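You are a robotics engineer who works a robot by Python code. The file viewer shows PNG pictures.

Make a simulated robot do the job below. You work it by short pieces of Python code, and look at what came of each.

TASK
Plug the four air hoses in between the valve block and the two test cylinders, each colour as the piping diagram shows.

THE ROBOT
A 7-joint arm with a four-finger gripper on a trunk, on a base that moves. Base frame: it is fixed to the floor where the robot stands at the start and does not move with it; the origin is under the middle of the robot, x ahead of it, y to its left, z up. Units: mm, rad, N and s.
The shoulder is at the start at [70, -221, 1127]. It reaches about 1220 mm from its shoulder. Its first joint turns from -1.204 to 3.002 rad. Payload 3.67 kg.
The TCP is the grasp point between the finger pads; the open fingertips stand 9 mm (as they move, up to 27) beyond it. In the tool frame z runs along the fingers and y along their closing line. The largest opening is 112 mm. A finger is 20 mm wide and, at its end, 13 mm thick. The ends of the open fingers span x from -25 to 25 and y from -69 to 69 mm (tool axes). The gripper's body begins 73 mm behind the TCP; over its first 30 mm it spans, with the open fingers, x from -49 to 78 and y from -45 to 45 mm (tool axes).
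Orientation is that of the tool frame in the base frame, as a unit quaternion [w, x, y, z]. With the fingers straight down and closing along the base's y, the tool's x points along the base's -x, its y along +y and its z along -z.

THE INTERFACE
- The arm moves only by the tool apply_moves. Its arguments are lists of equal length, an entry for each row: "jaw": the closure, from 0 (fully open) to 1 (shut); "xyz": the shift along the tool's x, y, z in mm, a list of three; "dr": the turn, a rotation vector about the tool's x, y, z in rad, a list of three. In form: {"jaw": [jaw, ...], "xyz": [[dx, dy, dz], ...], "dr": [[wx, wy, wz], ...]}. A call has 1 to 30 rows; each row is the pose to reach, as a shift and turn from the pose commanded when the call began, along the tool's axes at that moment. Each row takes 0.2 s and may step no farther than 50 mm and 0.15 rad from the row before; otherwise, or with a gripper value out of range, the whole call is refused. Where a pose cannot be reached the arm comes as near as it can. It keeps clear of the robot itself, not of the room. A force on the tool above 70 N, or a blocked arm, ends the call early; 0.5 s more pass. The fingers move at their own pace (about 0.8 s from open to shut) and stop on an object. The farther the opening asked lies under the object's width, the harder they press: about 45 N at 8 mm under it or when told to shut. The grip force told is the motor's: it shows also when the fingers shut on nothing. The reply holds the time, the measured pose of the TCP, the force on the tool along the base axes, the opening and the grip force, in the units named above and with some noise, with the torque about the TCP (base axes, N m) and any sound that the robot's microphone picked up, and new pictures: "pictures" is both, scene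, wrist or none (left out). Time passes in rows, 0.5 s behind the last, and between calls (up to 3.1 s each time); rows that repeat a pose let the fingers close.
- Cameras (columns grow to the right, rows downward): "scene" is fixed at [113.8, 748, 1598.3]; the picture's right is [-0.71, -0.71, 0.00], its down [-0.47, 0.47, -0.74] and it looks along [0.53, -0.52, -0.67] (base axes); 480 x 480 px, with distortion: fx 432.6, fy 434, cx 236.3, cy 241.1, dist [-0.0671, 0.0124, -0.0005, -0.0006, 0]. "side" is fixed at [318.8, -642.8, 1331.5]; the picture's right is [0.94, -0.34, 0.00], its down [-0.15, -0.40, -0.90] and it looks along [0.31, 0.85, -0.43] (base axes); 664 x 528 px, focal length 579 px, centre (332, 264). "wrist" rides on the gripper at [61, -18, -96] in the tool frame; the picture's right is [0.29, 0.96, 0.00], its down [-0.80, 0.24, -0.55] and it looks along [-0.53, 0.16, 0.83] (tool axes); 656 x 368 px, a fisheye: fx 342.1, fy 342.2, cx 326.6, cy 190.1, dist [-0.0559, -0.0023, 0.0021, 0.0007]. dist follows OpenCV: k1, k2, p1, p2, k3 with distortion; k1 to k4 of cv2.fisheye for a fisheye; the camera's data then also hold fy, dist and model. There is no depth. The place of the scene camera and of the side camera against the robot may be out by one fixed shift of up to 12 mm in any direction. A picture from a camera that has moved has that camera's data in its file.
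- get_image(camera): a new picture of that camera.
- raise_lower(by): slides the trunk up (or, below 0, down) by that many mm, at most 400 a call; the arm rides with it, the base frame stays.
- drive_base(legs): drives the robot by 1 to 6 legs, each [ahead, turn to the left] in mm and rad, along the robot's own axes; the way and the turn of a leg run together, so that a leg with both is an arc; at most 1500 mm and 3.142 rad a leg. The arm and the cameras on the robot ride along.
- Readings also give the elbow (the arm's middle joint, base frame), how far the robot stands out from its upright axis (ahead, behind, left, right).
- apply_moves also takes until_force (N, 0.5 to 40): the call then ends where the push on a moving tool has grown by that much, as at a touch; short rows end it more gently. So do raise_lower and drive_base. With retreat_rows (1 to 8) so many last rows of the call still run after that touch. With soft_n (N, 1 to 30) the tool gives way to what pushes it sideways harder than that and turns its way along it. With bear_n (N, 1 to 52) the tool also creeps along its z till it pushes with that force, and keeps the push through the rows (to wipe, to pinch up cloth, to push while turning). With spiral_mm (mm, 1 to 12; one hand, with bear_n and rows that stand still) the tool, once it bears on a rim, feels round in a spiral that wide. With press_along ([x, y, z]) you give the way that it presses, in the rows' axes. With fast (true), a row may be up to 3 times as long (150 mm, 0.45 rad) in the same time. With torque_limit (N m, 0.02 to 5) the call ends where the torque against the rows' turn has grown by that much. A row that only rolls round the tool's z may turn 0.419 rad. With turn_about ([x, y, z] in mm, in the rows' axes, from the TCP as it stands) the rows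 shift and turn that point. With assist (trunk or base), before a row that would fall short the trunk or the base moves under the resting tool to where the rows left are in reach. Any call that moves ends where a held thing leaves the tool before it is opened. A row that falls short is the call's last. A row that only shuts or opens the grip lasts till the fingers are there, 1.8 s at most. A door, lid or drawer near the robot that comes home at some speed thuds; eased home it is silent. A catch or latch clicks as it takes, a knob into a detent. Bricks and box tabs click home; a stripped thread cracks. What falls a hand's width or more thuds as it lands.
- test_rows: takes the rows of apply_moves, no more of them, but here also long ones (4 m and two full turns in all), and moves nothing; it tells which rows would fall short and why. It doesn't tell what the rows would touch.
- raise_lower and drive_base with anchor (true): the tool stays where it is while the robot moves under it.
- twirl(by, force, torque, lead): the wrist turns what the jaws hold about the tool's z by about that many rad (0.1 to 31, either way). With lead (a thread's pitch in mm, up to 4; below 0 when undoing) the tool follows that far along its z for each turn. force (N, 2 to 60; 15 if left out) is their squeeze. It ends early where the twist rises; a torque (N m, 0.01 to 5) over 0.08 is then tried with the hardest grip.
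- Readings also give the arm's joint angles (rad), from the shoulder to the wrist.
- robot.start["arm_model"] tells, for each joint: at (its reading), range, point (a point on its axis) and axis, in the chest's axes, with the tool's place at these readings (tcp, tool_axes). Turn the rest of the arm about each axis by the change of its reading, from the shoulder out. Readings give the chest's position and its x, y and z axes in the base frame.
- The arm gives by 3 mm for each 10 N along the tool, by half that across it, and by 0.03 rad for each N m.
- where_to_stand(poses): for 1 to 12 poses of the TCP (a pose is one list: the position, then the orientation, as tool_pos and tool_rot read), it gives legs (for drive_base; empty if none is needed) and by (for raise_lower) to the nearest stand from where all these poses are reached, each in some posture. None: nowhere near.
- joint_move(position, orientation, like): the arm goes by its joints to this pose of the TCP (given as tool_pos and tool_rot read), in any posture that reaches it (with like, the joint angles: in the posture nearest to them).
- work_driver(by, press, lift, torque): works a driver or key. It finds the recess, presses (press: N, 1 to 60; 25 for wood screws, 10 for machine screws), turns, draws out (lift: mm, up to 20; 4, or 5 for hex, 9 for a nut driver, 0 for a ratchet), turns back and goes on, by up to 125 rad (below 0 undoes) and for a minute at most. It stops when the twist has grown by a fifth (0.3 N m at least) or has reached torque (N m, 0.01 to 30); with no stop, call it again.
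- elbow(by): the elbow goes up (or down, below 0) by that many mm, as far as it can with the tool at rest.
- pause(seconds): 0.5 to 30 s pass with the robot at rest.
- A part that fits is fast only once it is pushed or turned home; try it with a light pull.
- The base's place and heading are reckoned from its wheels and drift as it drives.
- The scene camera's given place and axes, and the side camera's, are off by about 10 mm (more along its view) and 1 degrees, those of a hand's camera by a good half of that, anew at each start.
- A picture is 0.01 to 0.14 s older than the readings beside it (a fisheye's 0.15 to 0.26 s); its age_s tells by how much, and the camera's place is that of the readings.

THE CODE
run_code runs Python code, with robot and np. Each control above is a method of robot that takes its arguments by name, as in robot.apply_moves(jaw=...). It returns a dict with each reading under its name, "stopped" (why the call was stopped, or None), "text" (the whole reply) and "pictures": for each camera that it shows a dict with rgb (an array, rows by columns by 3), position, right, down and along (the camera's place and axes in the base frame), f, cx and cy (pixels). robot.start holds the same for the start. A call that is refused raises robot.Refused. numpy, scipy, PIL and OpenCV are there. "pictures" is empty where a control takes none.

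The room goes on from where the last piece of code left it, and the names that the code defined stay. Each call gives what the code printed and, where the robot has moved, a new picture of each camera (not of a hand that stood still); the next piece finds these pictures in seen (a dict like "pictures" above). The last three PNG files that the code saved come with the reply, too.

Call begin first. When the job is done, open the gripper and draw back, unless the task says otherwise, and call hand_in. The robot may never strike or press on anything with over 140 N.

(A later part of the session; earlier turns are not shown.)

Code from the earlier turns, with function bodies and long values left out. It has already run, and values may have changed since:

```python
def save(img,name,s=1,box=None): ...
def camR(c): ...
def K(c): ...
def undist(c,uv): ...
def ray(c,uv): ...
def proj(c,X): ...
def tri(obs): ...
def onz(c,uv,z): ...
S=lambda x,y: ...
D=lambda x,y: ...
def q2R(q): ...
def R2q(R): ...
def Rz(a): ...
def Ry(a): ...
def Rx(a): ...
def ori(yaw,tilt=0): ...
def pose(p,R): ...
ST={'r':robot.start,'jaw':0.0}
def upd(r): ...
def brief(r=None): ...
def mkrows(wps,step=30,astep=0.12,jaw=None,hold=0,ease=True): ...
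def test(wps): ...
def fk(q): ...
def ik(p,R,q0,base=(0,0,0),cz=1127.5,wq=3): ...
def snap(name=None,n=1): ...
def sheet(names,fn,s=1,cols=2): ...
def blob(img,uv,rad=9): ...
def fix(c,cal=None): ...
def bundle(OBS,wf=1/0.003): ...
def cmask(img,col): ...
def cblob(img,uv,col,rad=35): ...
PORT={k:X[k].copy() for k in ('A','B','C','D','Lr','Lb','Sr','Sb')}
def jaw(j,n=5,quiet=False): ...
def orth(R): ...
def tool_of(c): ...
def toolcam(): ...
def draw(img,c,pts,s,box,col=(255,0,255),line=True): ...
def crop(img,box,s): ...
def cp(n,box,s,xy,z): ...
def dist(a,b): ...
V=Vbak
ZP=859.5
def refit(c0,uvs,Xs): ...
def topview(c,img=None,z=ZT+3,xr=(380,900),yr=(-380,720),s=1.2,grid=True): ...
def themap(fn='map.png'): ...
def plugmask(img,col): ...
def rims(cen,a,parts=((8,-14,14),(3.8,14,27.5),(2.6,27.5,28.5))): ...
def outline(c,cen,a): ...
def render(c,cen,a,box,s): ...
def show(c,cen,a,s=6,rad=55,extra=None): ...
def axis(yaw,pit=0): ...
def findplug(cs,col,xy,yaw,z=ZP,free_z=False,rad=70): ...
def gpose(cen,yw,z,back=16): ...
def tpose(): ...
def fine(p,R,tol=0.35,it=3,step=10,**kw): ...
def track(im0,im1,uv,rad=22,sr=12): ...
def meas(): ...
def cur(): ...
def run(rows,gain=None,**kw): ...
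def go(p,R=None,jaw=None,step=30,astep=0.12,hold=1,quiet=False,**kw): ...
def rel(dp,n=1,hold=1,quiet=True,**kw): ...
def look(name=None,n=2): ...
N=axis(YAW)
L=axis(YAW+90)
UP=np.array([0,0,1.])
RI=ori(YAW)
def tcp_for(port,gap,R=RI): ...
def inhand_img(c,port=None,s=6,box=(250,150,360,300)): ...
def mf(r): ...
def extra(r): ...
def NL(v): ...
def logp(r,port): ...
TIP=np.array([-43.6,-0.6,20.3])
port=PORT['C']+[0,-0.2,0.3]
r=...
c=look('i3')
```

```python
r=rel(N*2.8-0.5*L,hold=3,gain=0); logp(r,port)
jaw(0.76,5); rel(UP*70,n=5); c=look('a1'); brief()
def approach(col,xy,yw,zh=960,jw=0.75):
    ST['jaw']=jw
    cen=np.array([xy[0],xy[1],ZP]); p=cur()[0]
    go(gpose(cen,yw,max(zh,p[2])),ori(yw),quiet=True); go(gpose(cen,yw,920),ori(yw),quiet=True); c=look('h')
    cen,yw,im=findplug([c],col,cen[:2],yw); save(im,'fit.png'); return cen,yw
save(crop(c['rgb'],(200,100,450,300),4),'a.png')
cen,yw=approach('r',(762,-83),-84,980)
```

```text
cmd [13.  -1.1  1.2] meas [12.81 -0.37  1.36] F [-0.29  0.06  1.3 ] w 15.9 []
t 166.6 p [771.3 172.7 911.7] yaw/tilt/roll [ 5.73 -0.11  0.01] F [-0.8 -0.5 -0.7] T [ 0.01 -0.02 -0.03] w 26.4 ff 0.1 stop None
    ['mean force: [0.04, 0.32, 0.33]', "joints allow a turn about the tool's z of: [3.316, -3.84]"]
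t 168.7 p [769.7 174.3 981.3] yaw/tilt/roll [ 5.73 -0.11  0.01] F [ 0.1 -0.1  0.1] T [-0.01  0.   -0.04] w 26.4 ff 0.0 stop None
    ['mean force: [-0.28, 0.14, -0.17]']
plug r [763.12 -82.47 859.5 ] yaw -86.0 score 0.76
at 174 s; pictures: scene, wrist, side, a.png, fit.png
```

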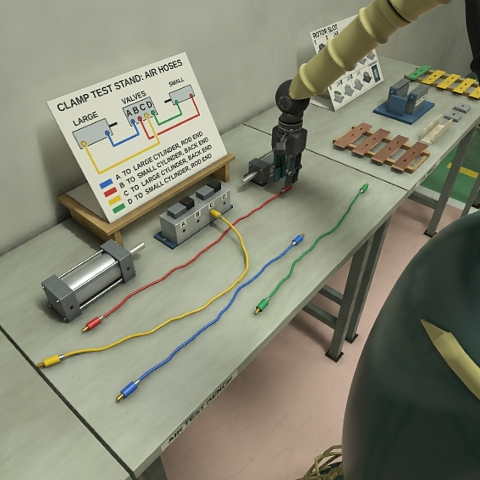

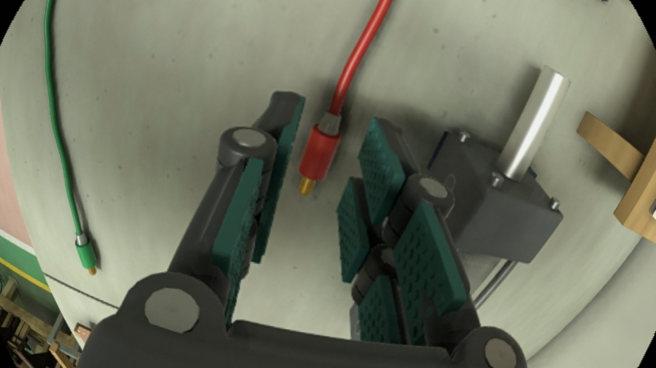

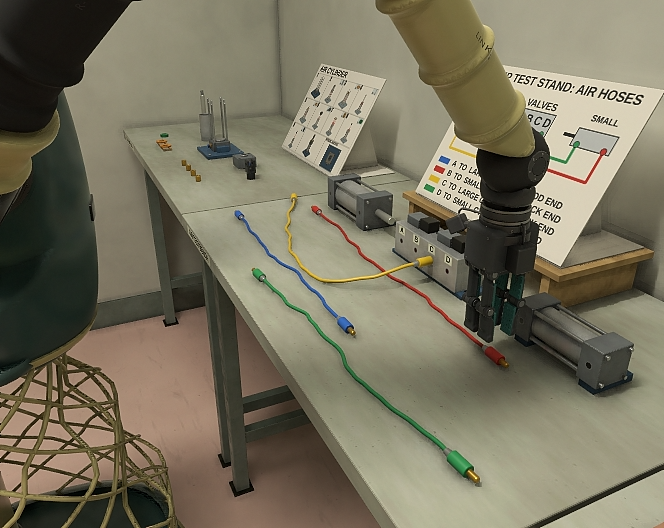

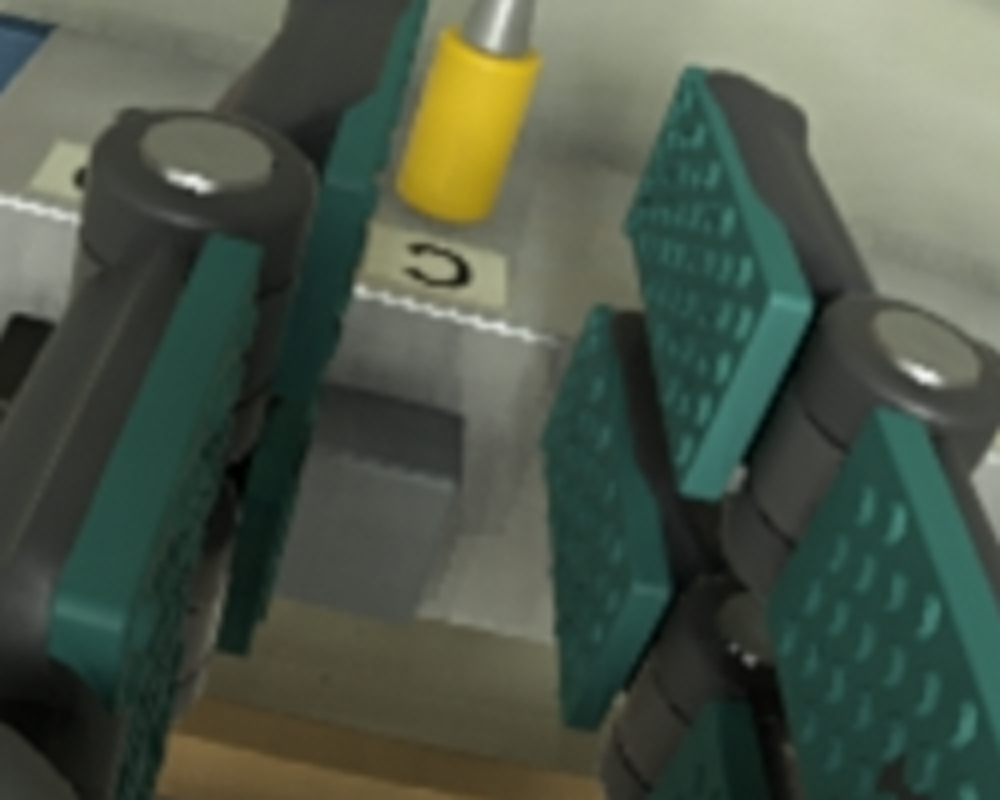

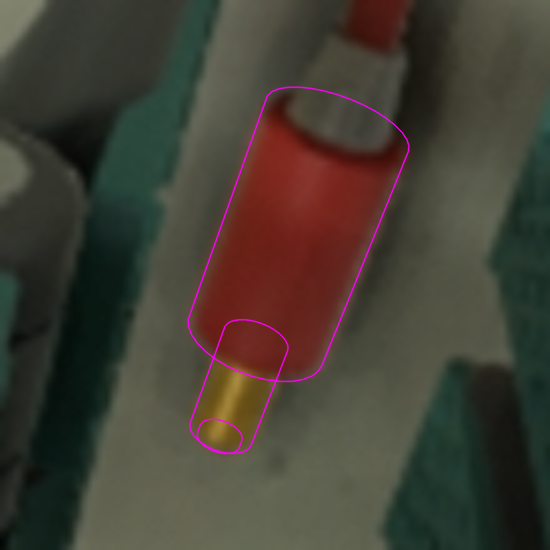

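```python
def pick(col,cen,yw,zg=879.7,back=15.5,z=ZP):
    global TIP
    go(gpose(cen,yw,zg+13,back),ori(yw),step=12,quiet=True); c=look('h'); cen,yw,im1=findplug([c],col,cen[:2],yw,z=z)
    r=go(gpose(cen,yw,zg,back),ori(yw),step=3,quiet=True,until_force=5)
    if r['stopped']: return
    c=look('h2'); F=mf(ST['r']); cen2,yw2,im2=findplug([c],col,cen[:2],yw,z=z); p,R=cur(); t=R.T@(cen2-p); print('in tool',t,'F',F)
    if abs(t[1])>1.5 or abs(t[0]+back)>1.5 or abs(yw2-yw)>3:
        go(gpose(cen2,yw2,zg,back),ori(yw2),step=2,quiet=True); c=look('h2'); cen2,yw2,im2=findplug([c],col,cen2[:2],yw2,z=z); p,R=cur(); t=R.T@(cen2-p); print('in tool',t)
    jaw(0.82,3,True); jaw(1.0,5); c=look('g1'); TIP=np.array([t[0]-28.5,-0.6,t[2]])
    save(np.hstack([im2,inhand_img(c,None,5,(250,150,360,260))]),'fit.png')
pick('r',cen,yw); print(TIP)
```

```text
plug r [762.62 -82.86 859.5 ] yaw -85.3 score 0.76
plug r [761.76 -82.39 859.5 ] yaw -85.1 score 0.73
in tool [-14.97  -0.88  20.15] F [0.37 0.25 0.07]
t 179.7 p [762.3 -67.1 878.9] yaw/tilt/roll [-85.38  -0.1   -0.4 ] F [-0.3  0.5  0.8] T [0.   0.   0.01] w 16.0 ff 44.5 stop None
    ['mean force: [-0.04, -0.29, 0.44]', "joints allow a turn about the tool's z of: [2.443, -5.061]"]
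[-43.47  -0.6   20.15]
at 180 s; pictures: scene, wrist, side, fit.png
```

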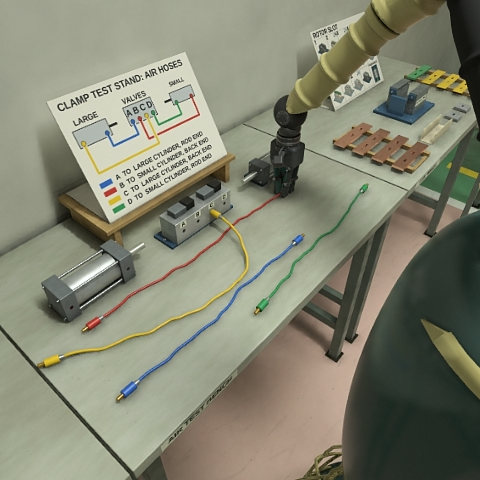

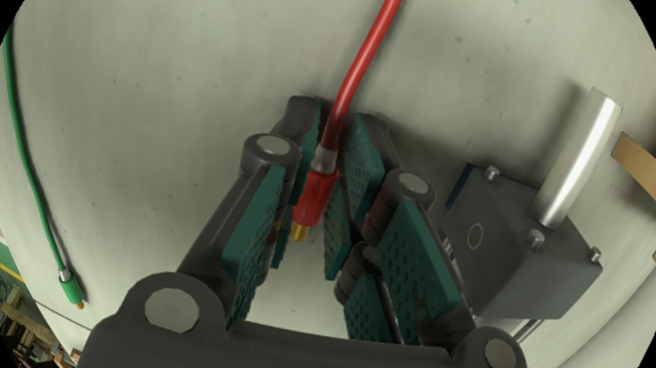

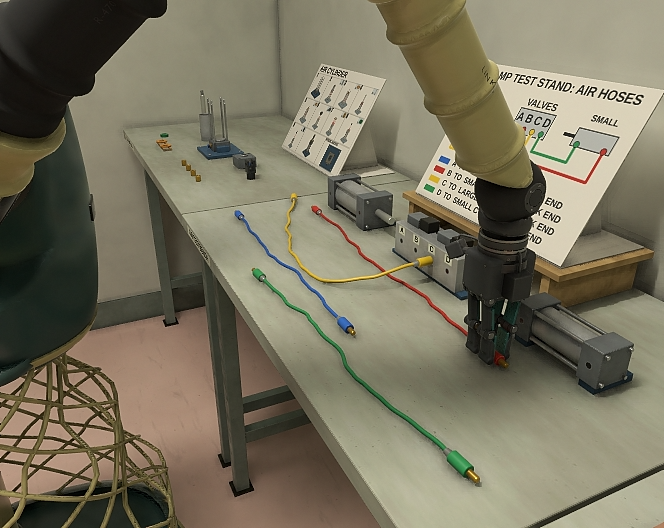

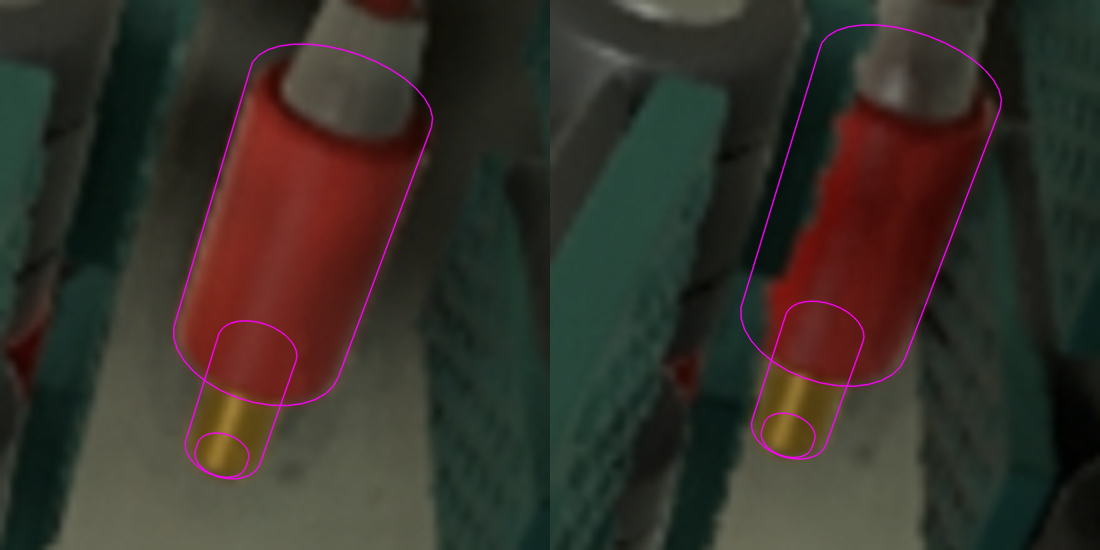

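```python
for k in PORT: PORT[k][2]=890.8
OFF=np.array([0,-0.6,1.0])
p,R=cur(); go(p+[-3,0,32],R,step=12,quiet=True)
go([745,-150,915],ori(-45),step=15,quiet=True)
go(tcp_for(PORT['Sb']+OFF,25),RI,step=15,quiet=True)
go(tcp_for(PORT['Sb']+OFF,12),RI,step=8); c=look('i0'); themap()
def pre(c,k): save(np.hstack([inhand_img(c,PORT[k]),crop(np.clip(c['rgb'].astype(float)*1.8,0,255).astype(np.uint8),(250,150,360,300),6)]),'fit.png')
pre(c,'Sb')
```

```text
t 186.4 p [ 780.9 -187.8  911.7] yaw/tilt/roll [ 5.39  0.1  -0.23] F [ 0.8 -1.   0.2] T [-0.01  0.01 -0.05] w 16.0 ff 44.9 stop None
    ["joints allow a turn about the tool's z of: [4.189, -3.316]"]
at 187 s; pictures: scene, wrist, side, map.png, fit.png
```

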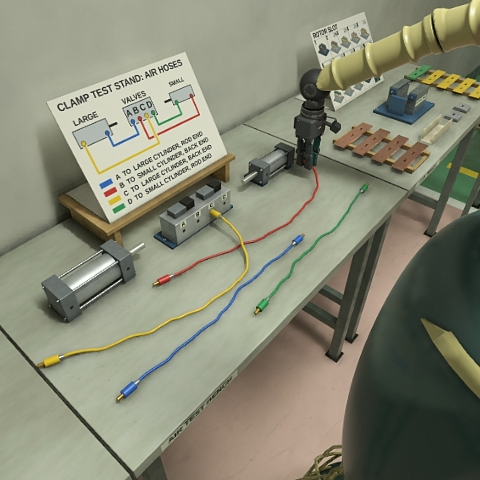

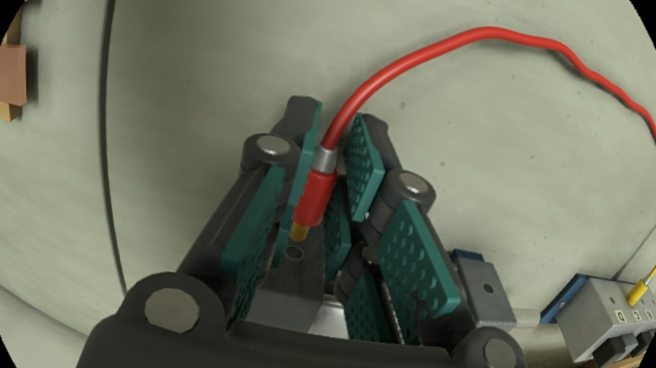

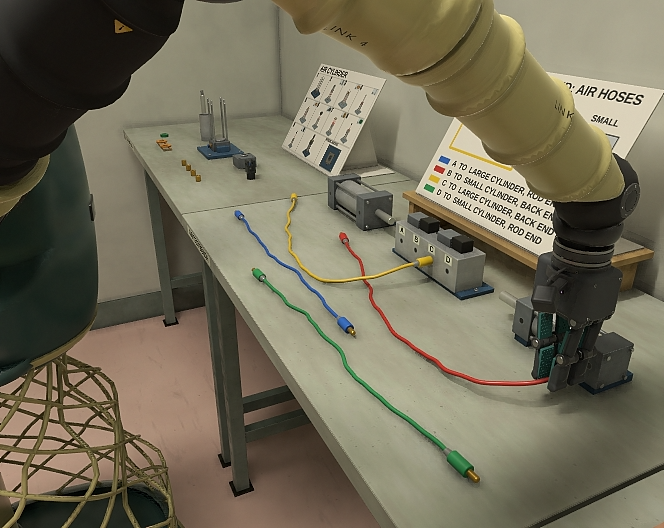

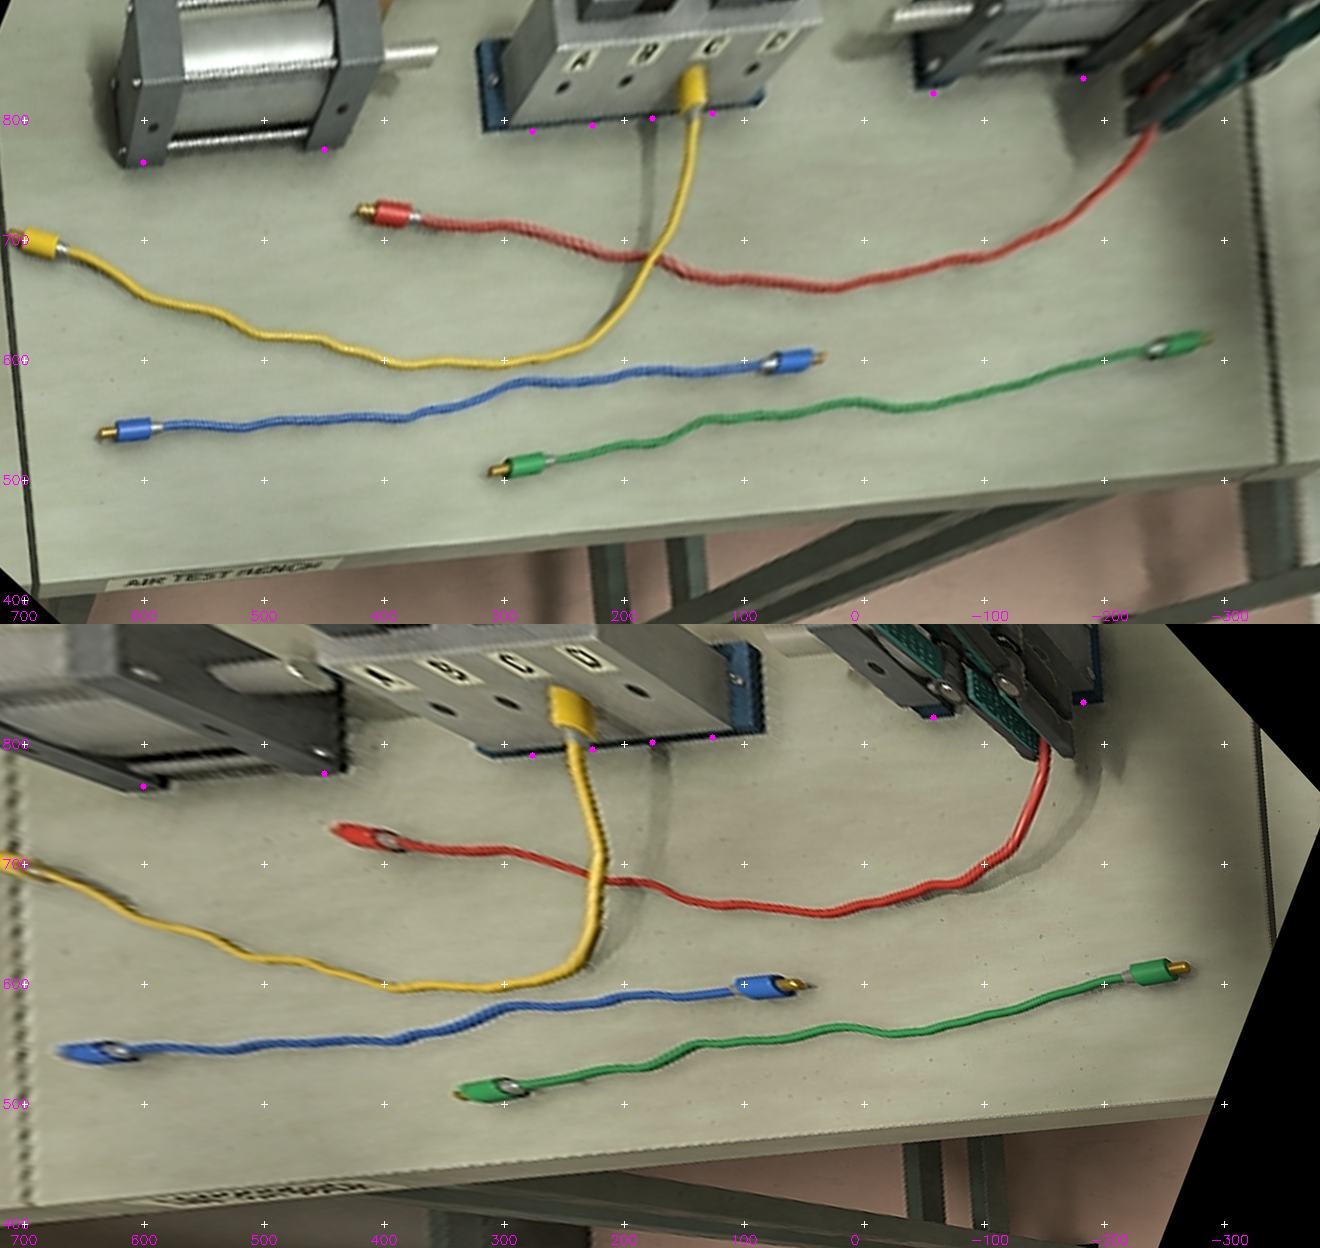

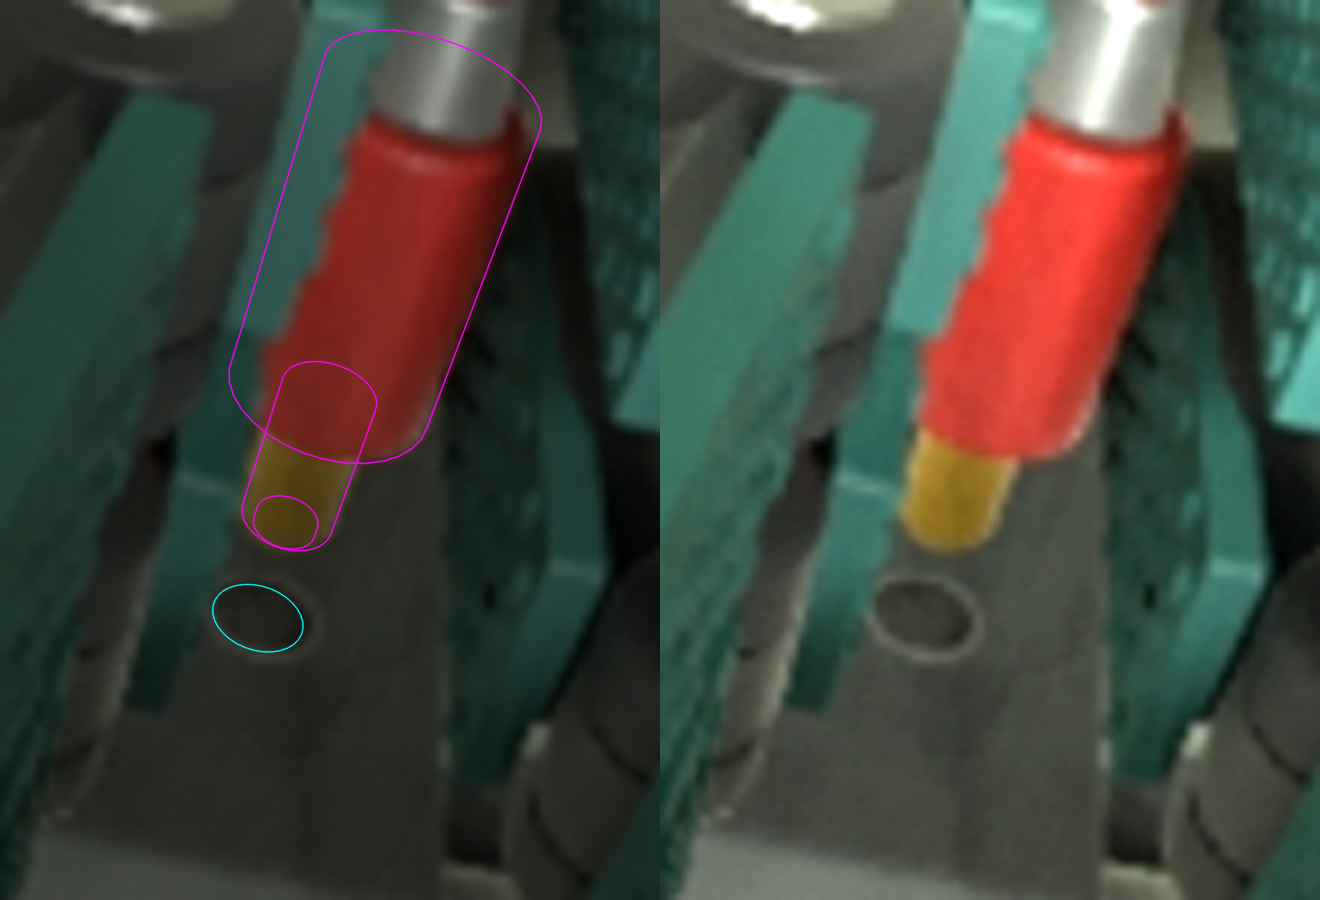

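```python
def hole_from(c,k,xy,s=6,box=(250,150)):
    o,d=ray(fix(c),((xy[0]+.5)/s-.5+box[0],(xy[1]+.5)/s-.5+box[1])); h=o+d*((PORT[k]-o)@N)/(d@N); print('hole shift',NL(h-PORT[k])); return h
def insert(port):
    r=go(tcp_for(port,2.5),RI,step=3,quiet=True,gain=0); F=logp(r,port); snapd=False
    for i in range(20):
        side=np.where(np.abs(F[1:])>0.9,np.clip(0.15*F[1:],-0.6,0.6),0)
        r=rel(N*1.5+side[0]*L+side[1]*UP,hold=3,gain=0); F=logp(r,port)
        depth=(ST['meas']+cur()[1]@TIP-port)@N
        if any('snap' in e for e in extra(r)): snapd=True
        if r['stopped'] or np.linalg.norm(F)>24 or (depth<3 and F[0]<-10): break
        if snapd and F[0]<-14.5 and depth>11: break
    print('snap',snapd)
    if not snapd: return False
    r=rel(N*F[0]*0.3,n=2,hold=3,gain=0); F=logp(r,port)
    for i in range(6):
        r=rel(-N*1.2,hold=3,gain=0); F=logp(r,port)
        if F[0]>5: break
    ok=F[0]>5
    r=rel(N*F[0]*0.38+0.2*F[1]*L+0.2*F[2]*UP,hold=3,gain=0); F=logp(r,port); print('holds',ok); return ok
def release(jw=0.76):
    jaw(jw,5,True); rel(UP*70,n=5); c=look('a1'); brief(); save(crop(c['rgb'],(200,60,450,260),3),'a.png')
h=hole_from(c,'Sb',(264,617))
if insert(h+[0,0,0.8]): release()
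```

```text
hole shift [ 0.    0.56 -0.21]
cmd [-2.5  0.   0. ] meas [-1.79 -0.48  0.18] F [ 0.24 -0.63 -0.1 ] w 16.0 []
cmd [-1.  0.  0.] meas [-0.93 -0.22  0.15] F [-0.17 -0.01 -0.82] w 16.0 []
cmd [ 0.5 -0.   0. ] meas [ 0.46 -0.92 -0.46] F [ 0.32 -0.1  -0.16] w 16.0 []
cmd [ 2. -0.  0.] meas [ 1.43 -0.66  0.7 ] F [-0.52  1.2  -0.28] w 16.0 []
cmd [3.5  0.18 0.  ] meas [ 3.22 -0.35 -0.08] F [-2.95  1.47 -1.02] w 16.0 []
cmd [ 5.    0.4  -0.15] meas [ 4.05 -0.12  0.12] F [-4.16 -1.04  0.66] w 16.0 []
cmd [ 6.5   0.25 -0.15] meas [ 6.02 -0.45  0.14] F [-2.99 -0.07  1.12] w 16.0 []
cmd [8.   0.25 0.01] meas [ 7.64 -0.01  0.06] F [-4.46  0.29  1.41] w 16.0 []
cmd [9.5  0.25 0.23] meas [ 7.8  -0.58  0.17] F [-6.59 -0.47  1.7 ] w 16.0 []
cmd [11.    0.25  0.48] meas [ 8.47 -0.31 -0.18] F [-8.09  1.05  0.94] w 16.0 []
cmd [12.5   0.4   0.62] meas [ 8.97 -0.07  0.13] F [-10.96  -0.17   1.5 ] w 16.0 []
cmd [14.    0.4   0.85] meas [12.   -0.39  0.35] F [-9.77 -0.16  0.49] w 16.0 []
cmd [15.5   0.4   0.85] meas [11.83  0.09  0.63] F [-10.1   -1.89   0.52] w 16.0 ['heard: snap']
cmd [17.    0.12  0.85] meas [14.33 -0.14  0.05] F [-11.19  -0.3    0.26] w 16.0 []
cmd [18.5   0.12  0.85] meas [14.31 -0.12  0.13] F [-13.7  -0.1   0.3] w 16.0 []
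cmd [20.    0.12  0.85] meas [13.35 -0.19  0.24] F [-19.19   0.97   0.64] w 16.0 []
snap True
cmd [14.24  0.12  0.85] meas [12.82 -0.36  0.07] F [-5.01 -0.93 -0.14] w 16.0 []
cmd [13.04  0.12  0.85] meas [13.85  0.02 -0.56] F [-1.02 -1.64 -0.52] w 16.0 []
cmd [11.84  0.12  0.85] meas [13.58 -0.61  0.19] F [ 2.83 -0.07 -1.24] w 16.0 []
cmd [10.64  0.12  0.85] meas [12.93  0.03  0.09] F [ 5.86 -0.77 -1.54] w 16.0 []
cmd [12.87 -0.03  0.54] meas [12.9  -0.5  -0.26] F [ 2.23 -0.58 -0.53] w 16.0 []
holds True
t 209.9 p [ 805.  -183.4  981.6] yaw/tilt/roll [ 5.39  0.1  -0.35] F [-0.2  0.4 -0.7] T [ 0.    0.01 -0.03] w 26.3 ff 0.0 stop None
    ['mean force: [-0.14, 0.0, -0.09]']
at 210 s; pictures: scene, wrist, side, a.png
```

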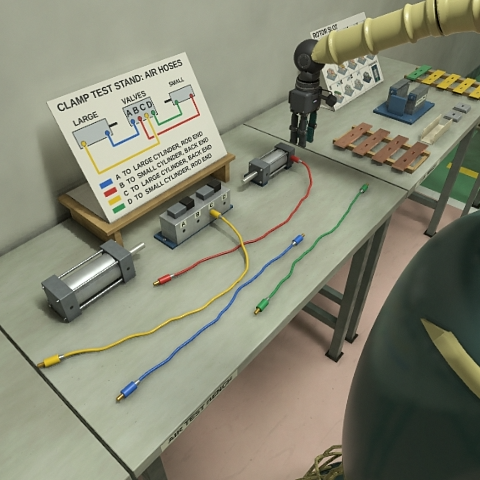

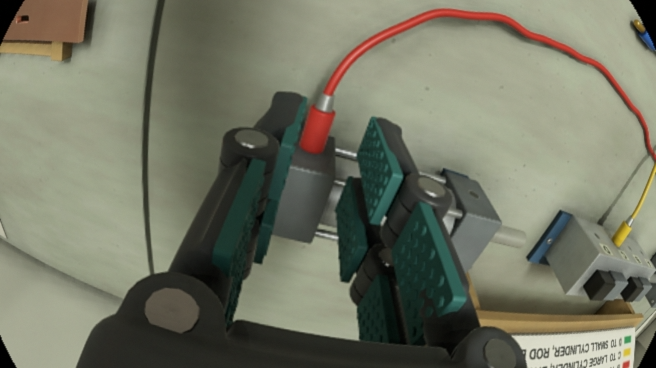

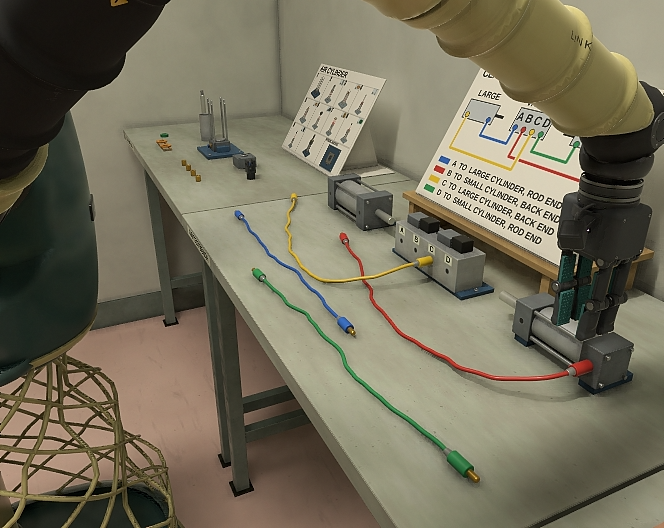

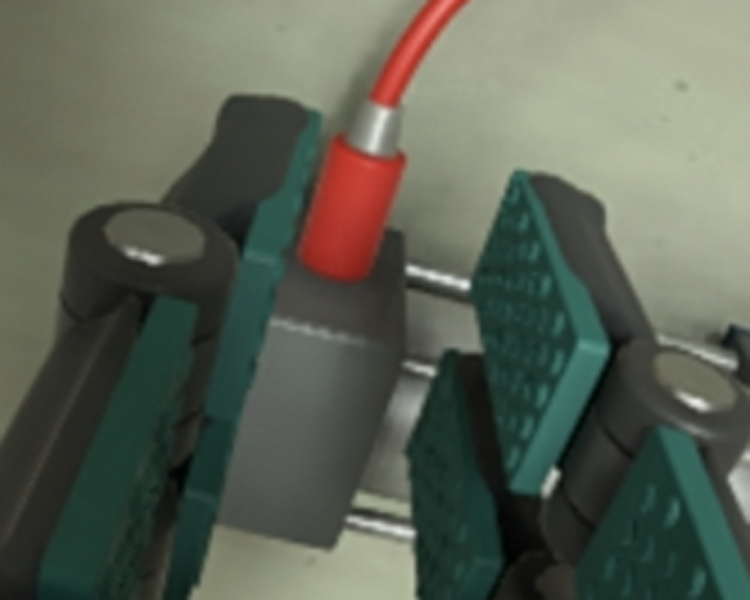

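```python
go([740,-150,1000],RI,quiet=True)
test([([722,378,1000],ori(85)),([722,378,880],ori(85))])
cen,yw=approach('r',(722,393),84,1000); print(ST['r']['joint angles'])
```

```text
every row is in reach
plug r [719.74 395.31 859.5 ] yaw 80.2 score 0.74
[2.194, 0.199, 0.843, 1.833, -1.004, -0.942, -0.269]
at 217 s; pictures: scene, wrist, side, fit.png
```

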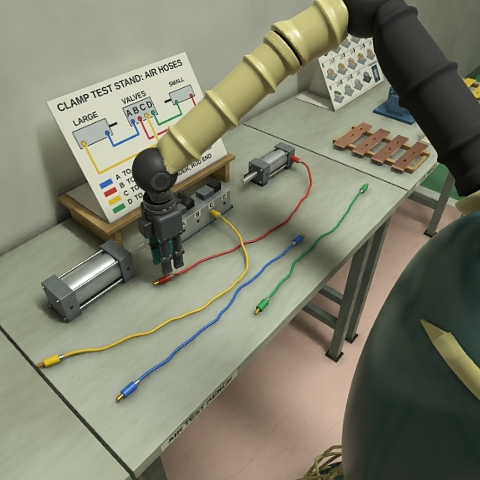

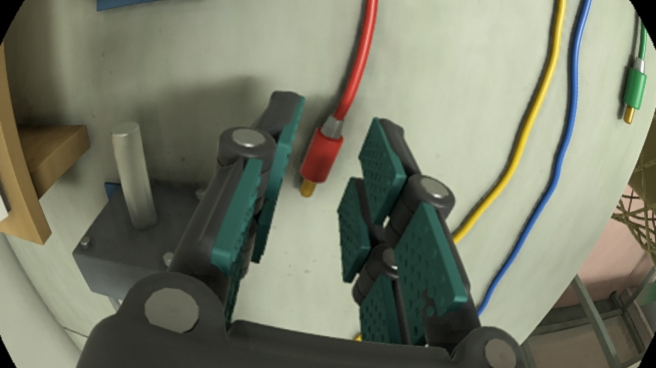

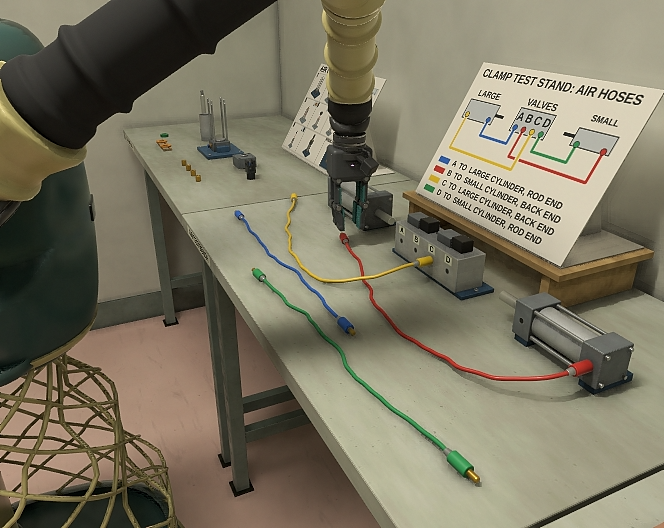

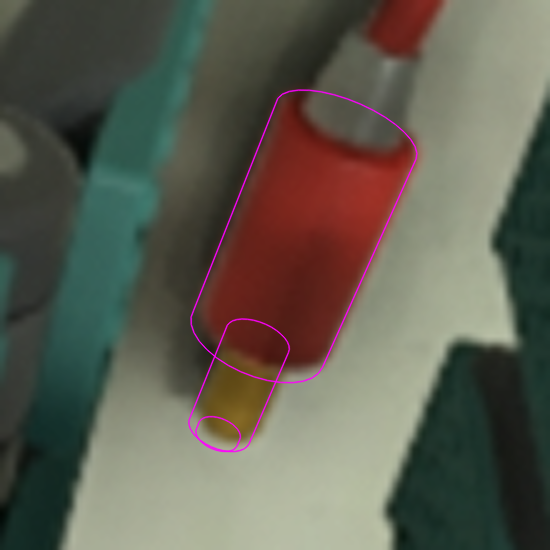

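```python
c1=V['h']
go([690,395,935],ori(-5,10),quiet=True); c2=look('h3')
cen,yw,im=findplug([c1,c2],'r',cen[:2],yw,free_z=True); save(im,'fit.png')
save(crop(c2['rgb'],(230,120,380,230),7),'a.png')
```

```text
plug r [719.43 394.7  858.28] yaw 80.2 score 0.81
at 221 s; pictures: scene, wrist, side, fit.png, a.png
```

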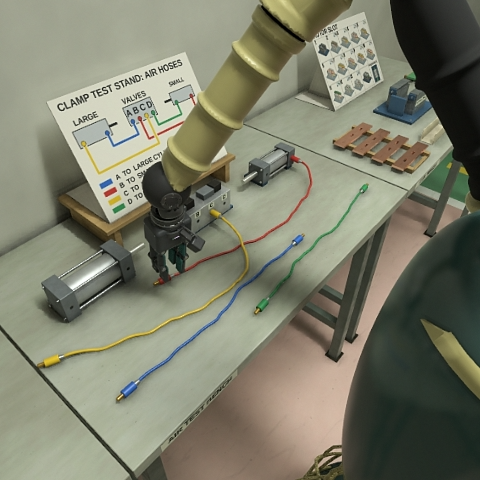

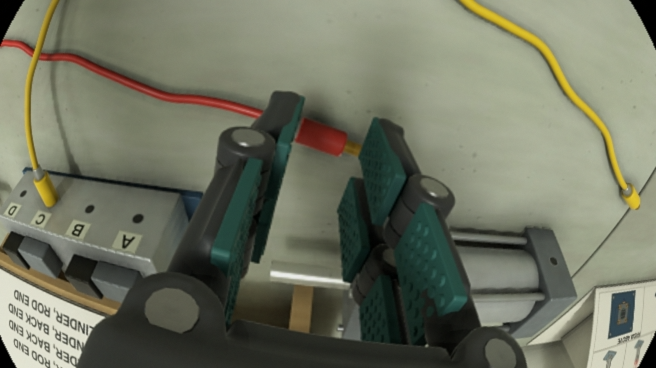

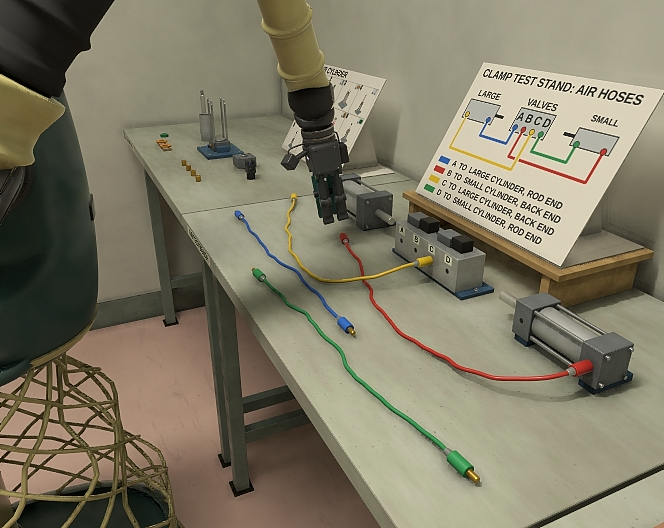

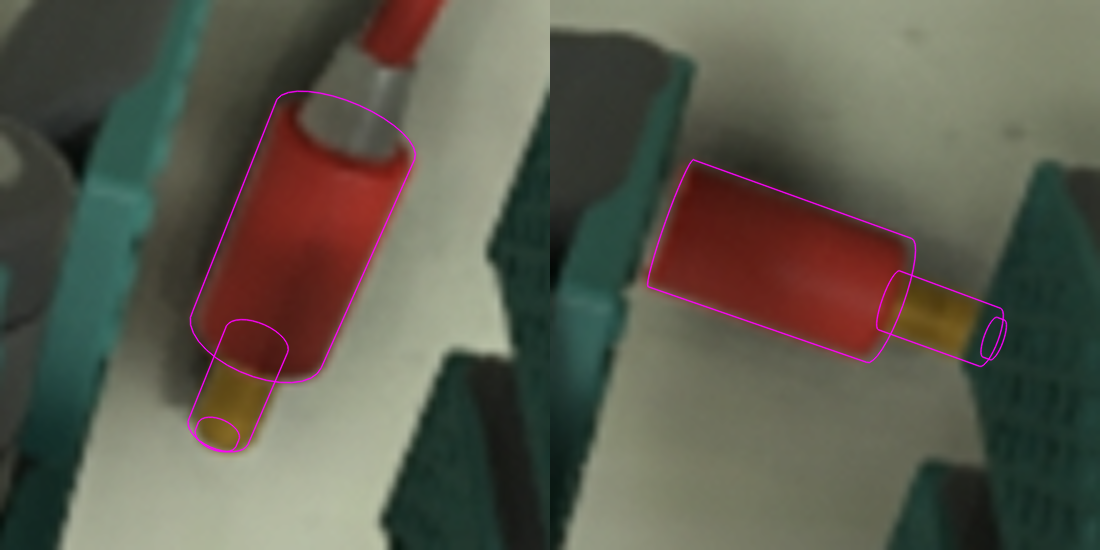

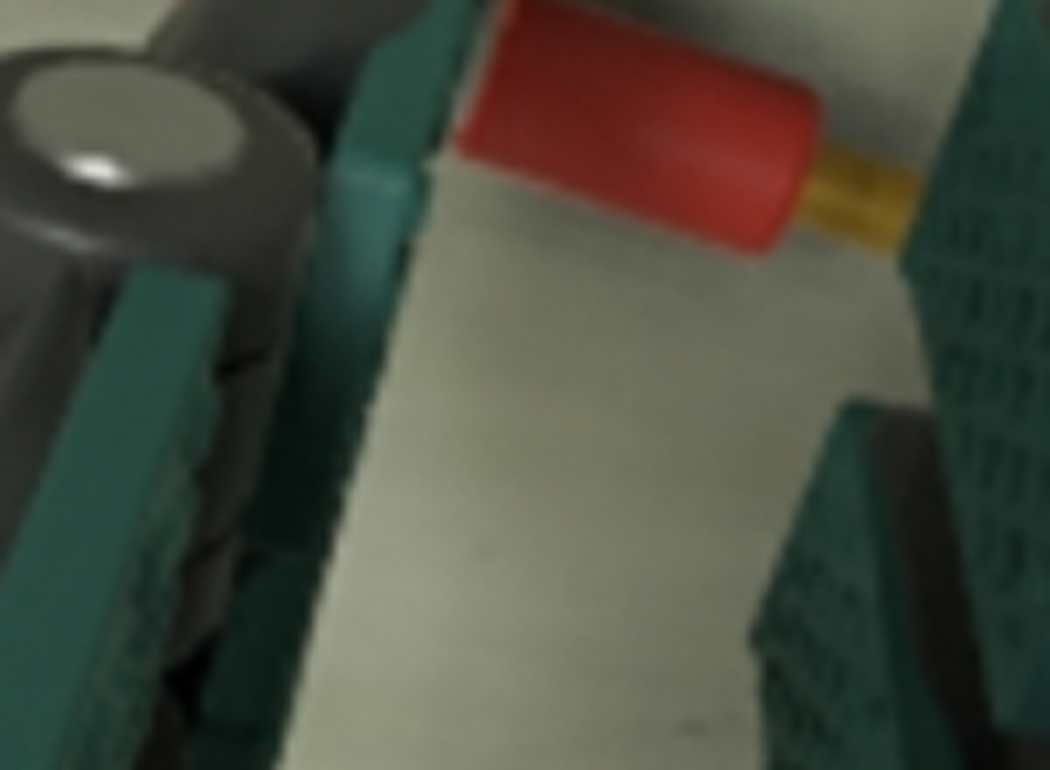

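```python
def pick(col,cen,yw,back=15.5):
    global TIP
    go(gpose(cen,yw,893,back),ori(yw),step=12,quiet=True); c=look('h'); cen,yw,im1=findplug([c],col,cen[:2],yw)
    r=go(gpose(cen,yw,881,back),ori(yw),step=3,quiet=True,until_force=5)
    if r['stopped']: return False
    for i in range(8):
        r=rel(-UP*1.0,hold=3,gain=0); F=mf(r)
        if F[2]>1.3: break
    zt=cur()[0][2]+F[2]/3.3; print('touch at',round(zt,1),F)
    if not 874<zt<881: return False
    zg=zt+1.5; z=zt-18.7; rel(UP*(zg-cur()[0][2]),gain=0)
    c=look('h2'); cen2,yw2,im2=findplug([c],col,cen[:2],yw,z=z); p,R=cur(); t=R.T@(cen2-p); print('in tool',t)
    if abs(t[1]+0.5)>1.3 or abs(t[0]+back)>1.3 or abs(yw2-yw)>3:
        go(gpose(cen2,yw2,zg,back),ori(yw2),step=2,quiet=True,gain=0); c=look('h2'); cen2,yw2,im2=findplug([c],col,cen2[:2],yw2,z=z); p,R=cur(); t=R.T@(cen2-p); print('in tool',t)
    jaw(0.82,3,True); jaw(1.0,5); c=look('g1'); TIP=np.array([t[0]-28.5,-0.6,t[2]])
    save(np.hstack([im2,inhand_img(c,None,5,(250,150,360,260))]),'fit.png'); return True
go(gpose(cen,yw,935),ori(yw),quiet=True)
pick('r',cen,yw); print(TIP)
```

```text
plug r [719.13 395.37 859.5 ] yaw 80.3 score 0.72
touch at 877.4 [-0.13  0.27  1.31]
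plug r [718.64 396.65 858.67] yaw 80.9 score 0.75
in tool [-16.62   0.68  20.2 ]
t 234.9 p [715.7 380.1 877.7] yaw/tilt/roll [80.18  0.07  0.09] F [-0.1 -0.2  0.6] T [-0.02  0.02  0.01] w 15.7 ff 44.8 stop None
    ['mean force: [0.0, -0.07, 0.35]', "joints allow a turn about the tool's z of: [2.967, -2.967]"]
[-45.12  -0.6   20.2 ]
at 235 s; pictures: scene, wrist, side, fit.png
```

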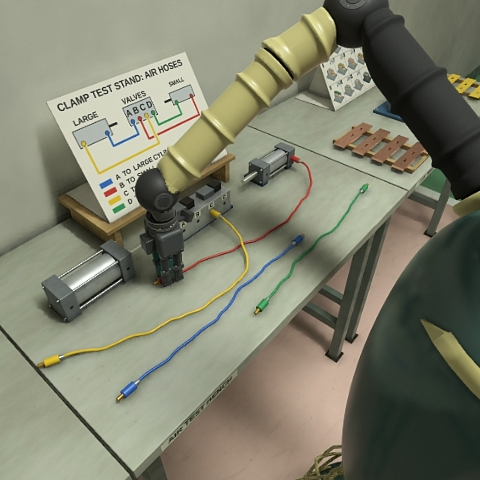

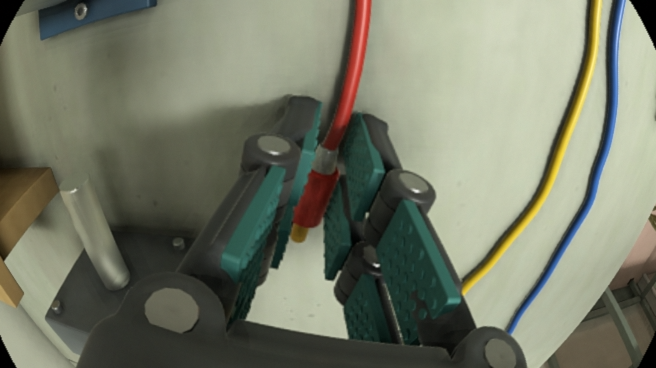

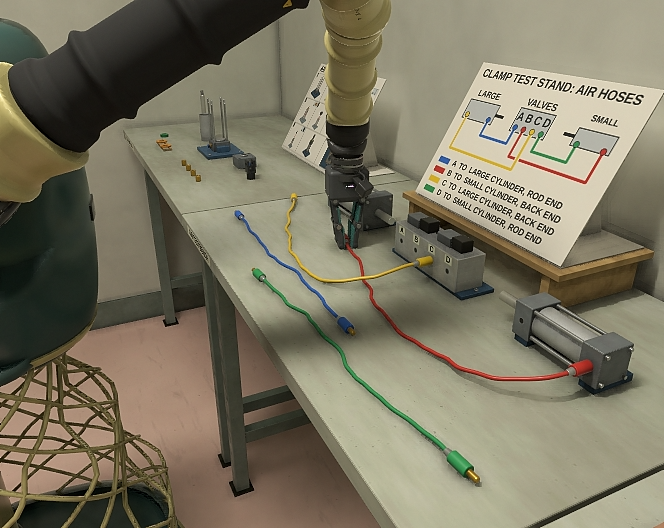

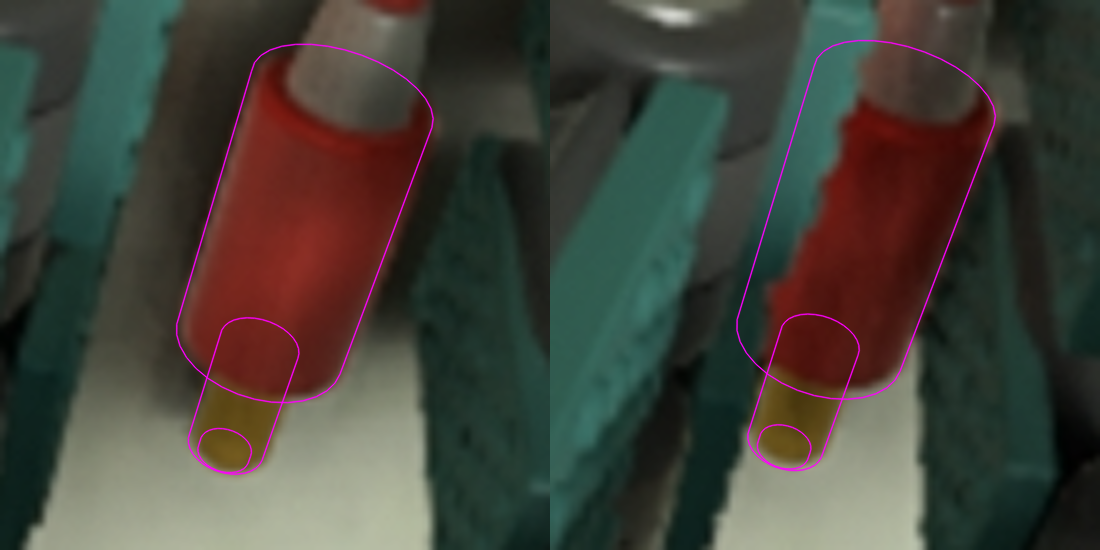

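```python
TIP[0]=-44.3
p,R=cur(); go(p+[0,-5,14],R,step=10,quiet=True)
go([730,305,895],ori(45),step=12,quiet=True)
go(tcp_for(PORT['B']+OFF,20)+[0,15,-6],ori(12),step=12,quiet=True)
go(tcp_for(PORT['B']+OFF,12),RI,step=8); c=look('i0'); themap(); pre(c,'B')
```

```text
t 240.9 p [739.2 220.9 912. ] yaw/tilt/roll [ 5.27 -0.35 -0.1 ] F [ 0.7 -1.  -1. ] T [-0.01  0.   -0.03] w 15.7 ff 45.4 stop None
    ["joints allow a turn about the tool's z of: [2.793, -4.014]"]
at 241 s; pictures: scene, wrist, side, map.png, fit.png
```

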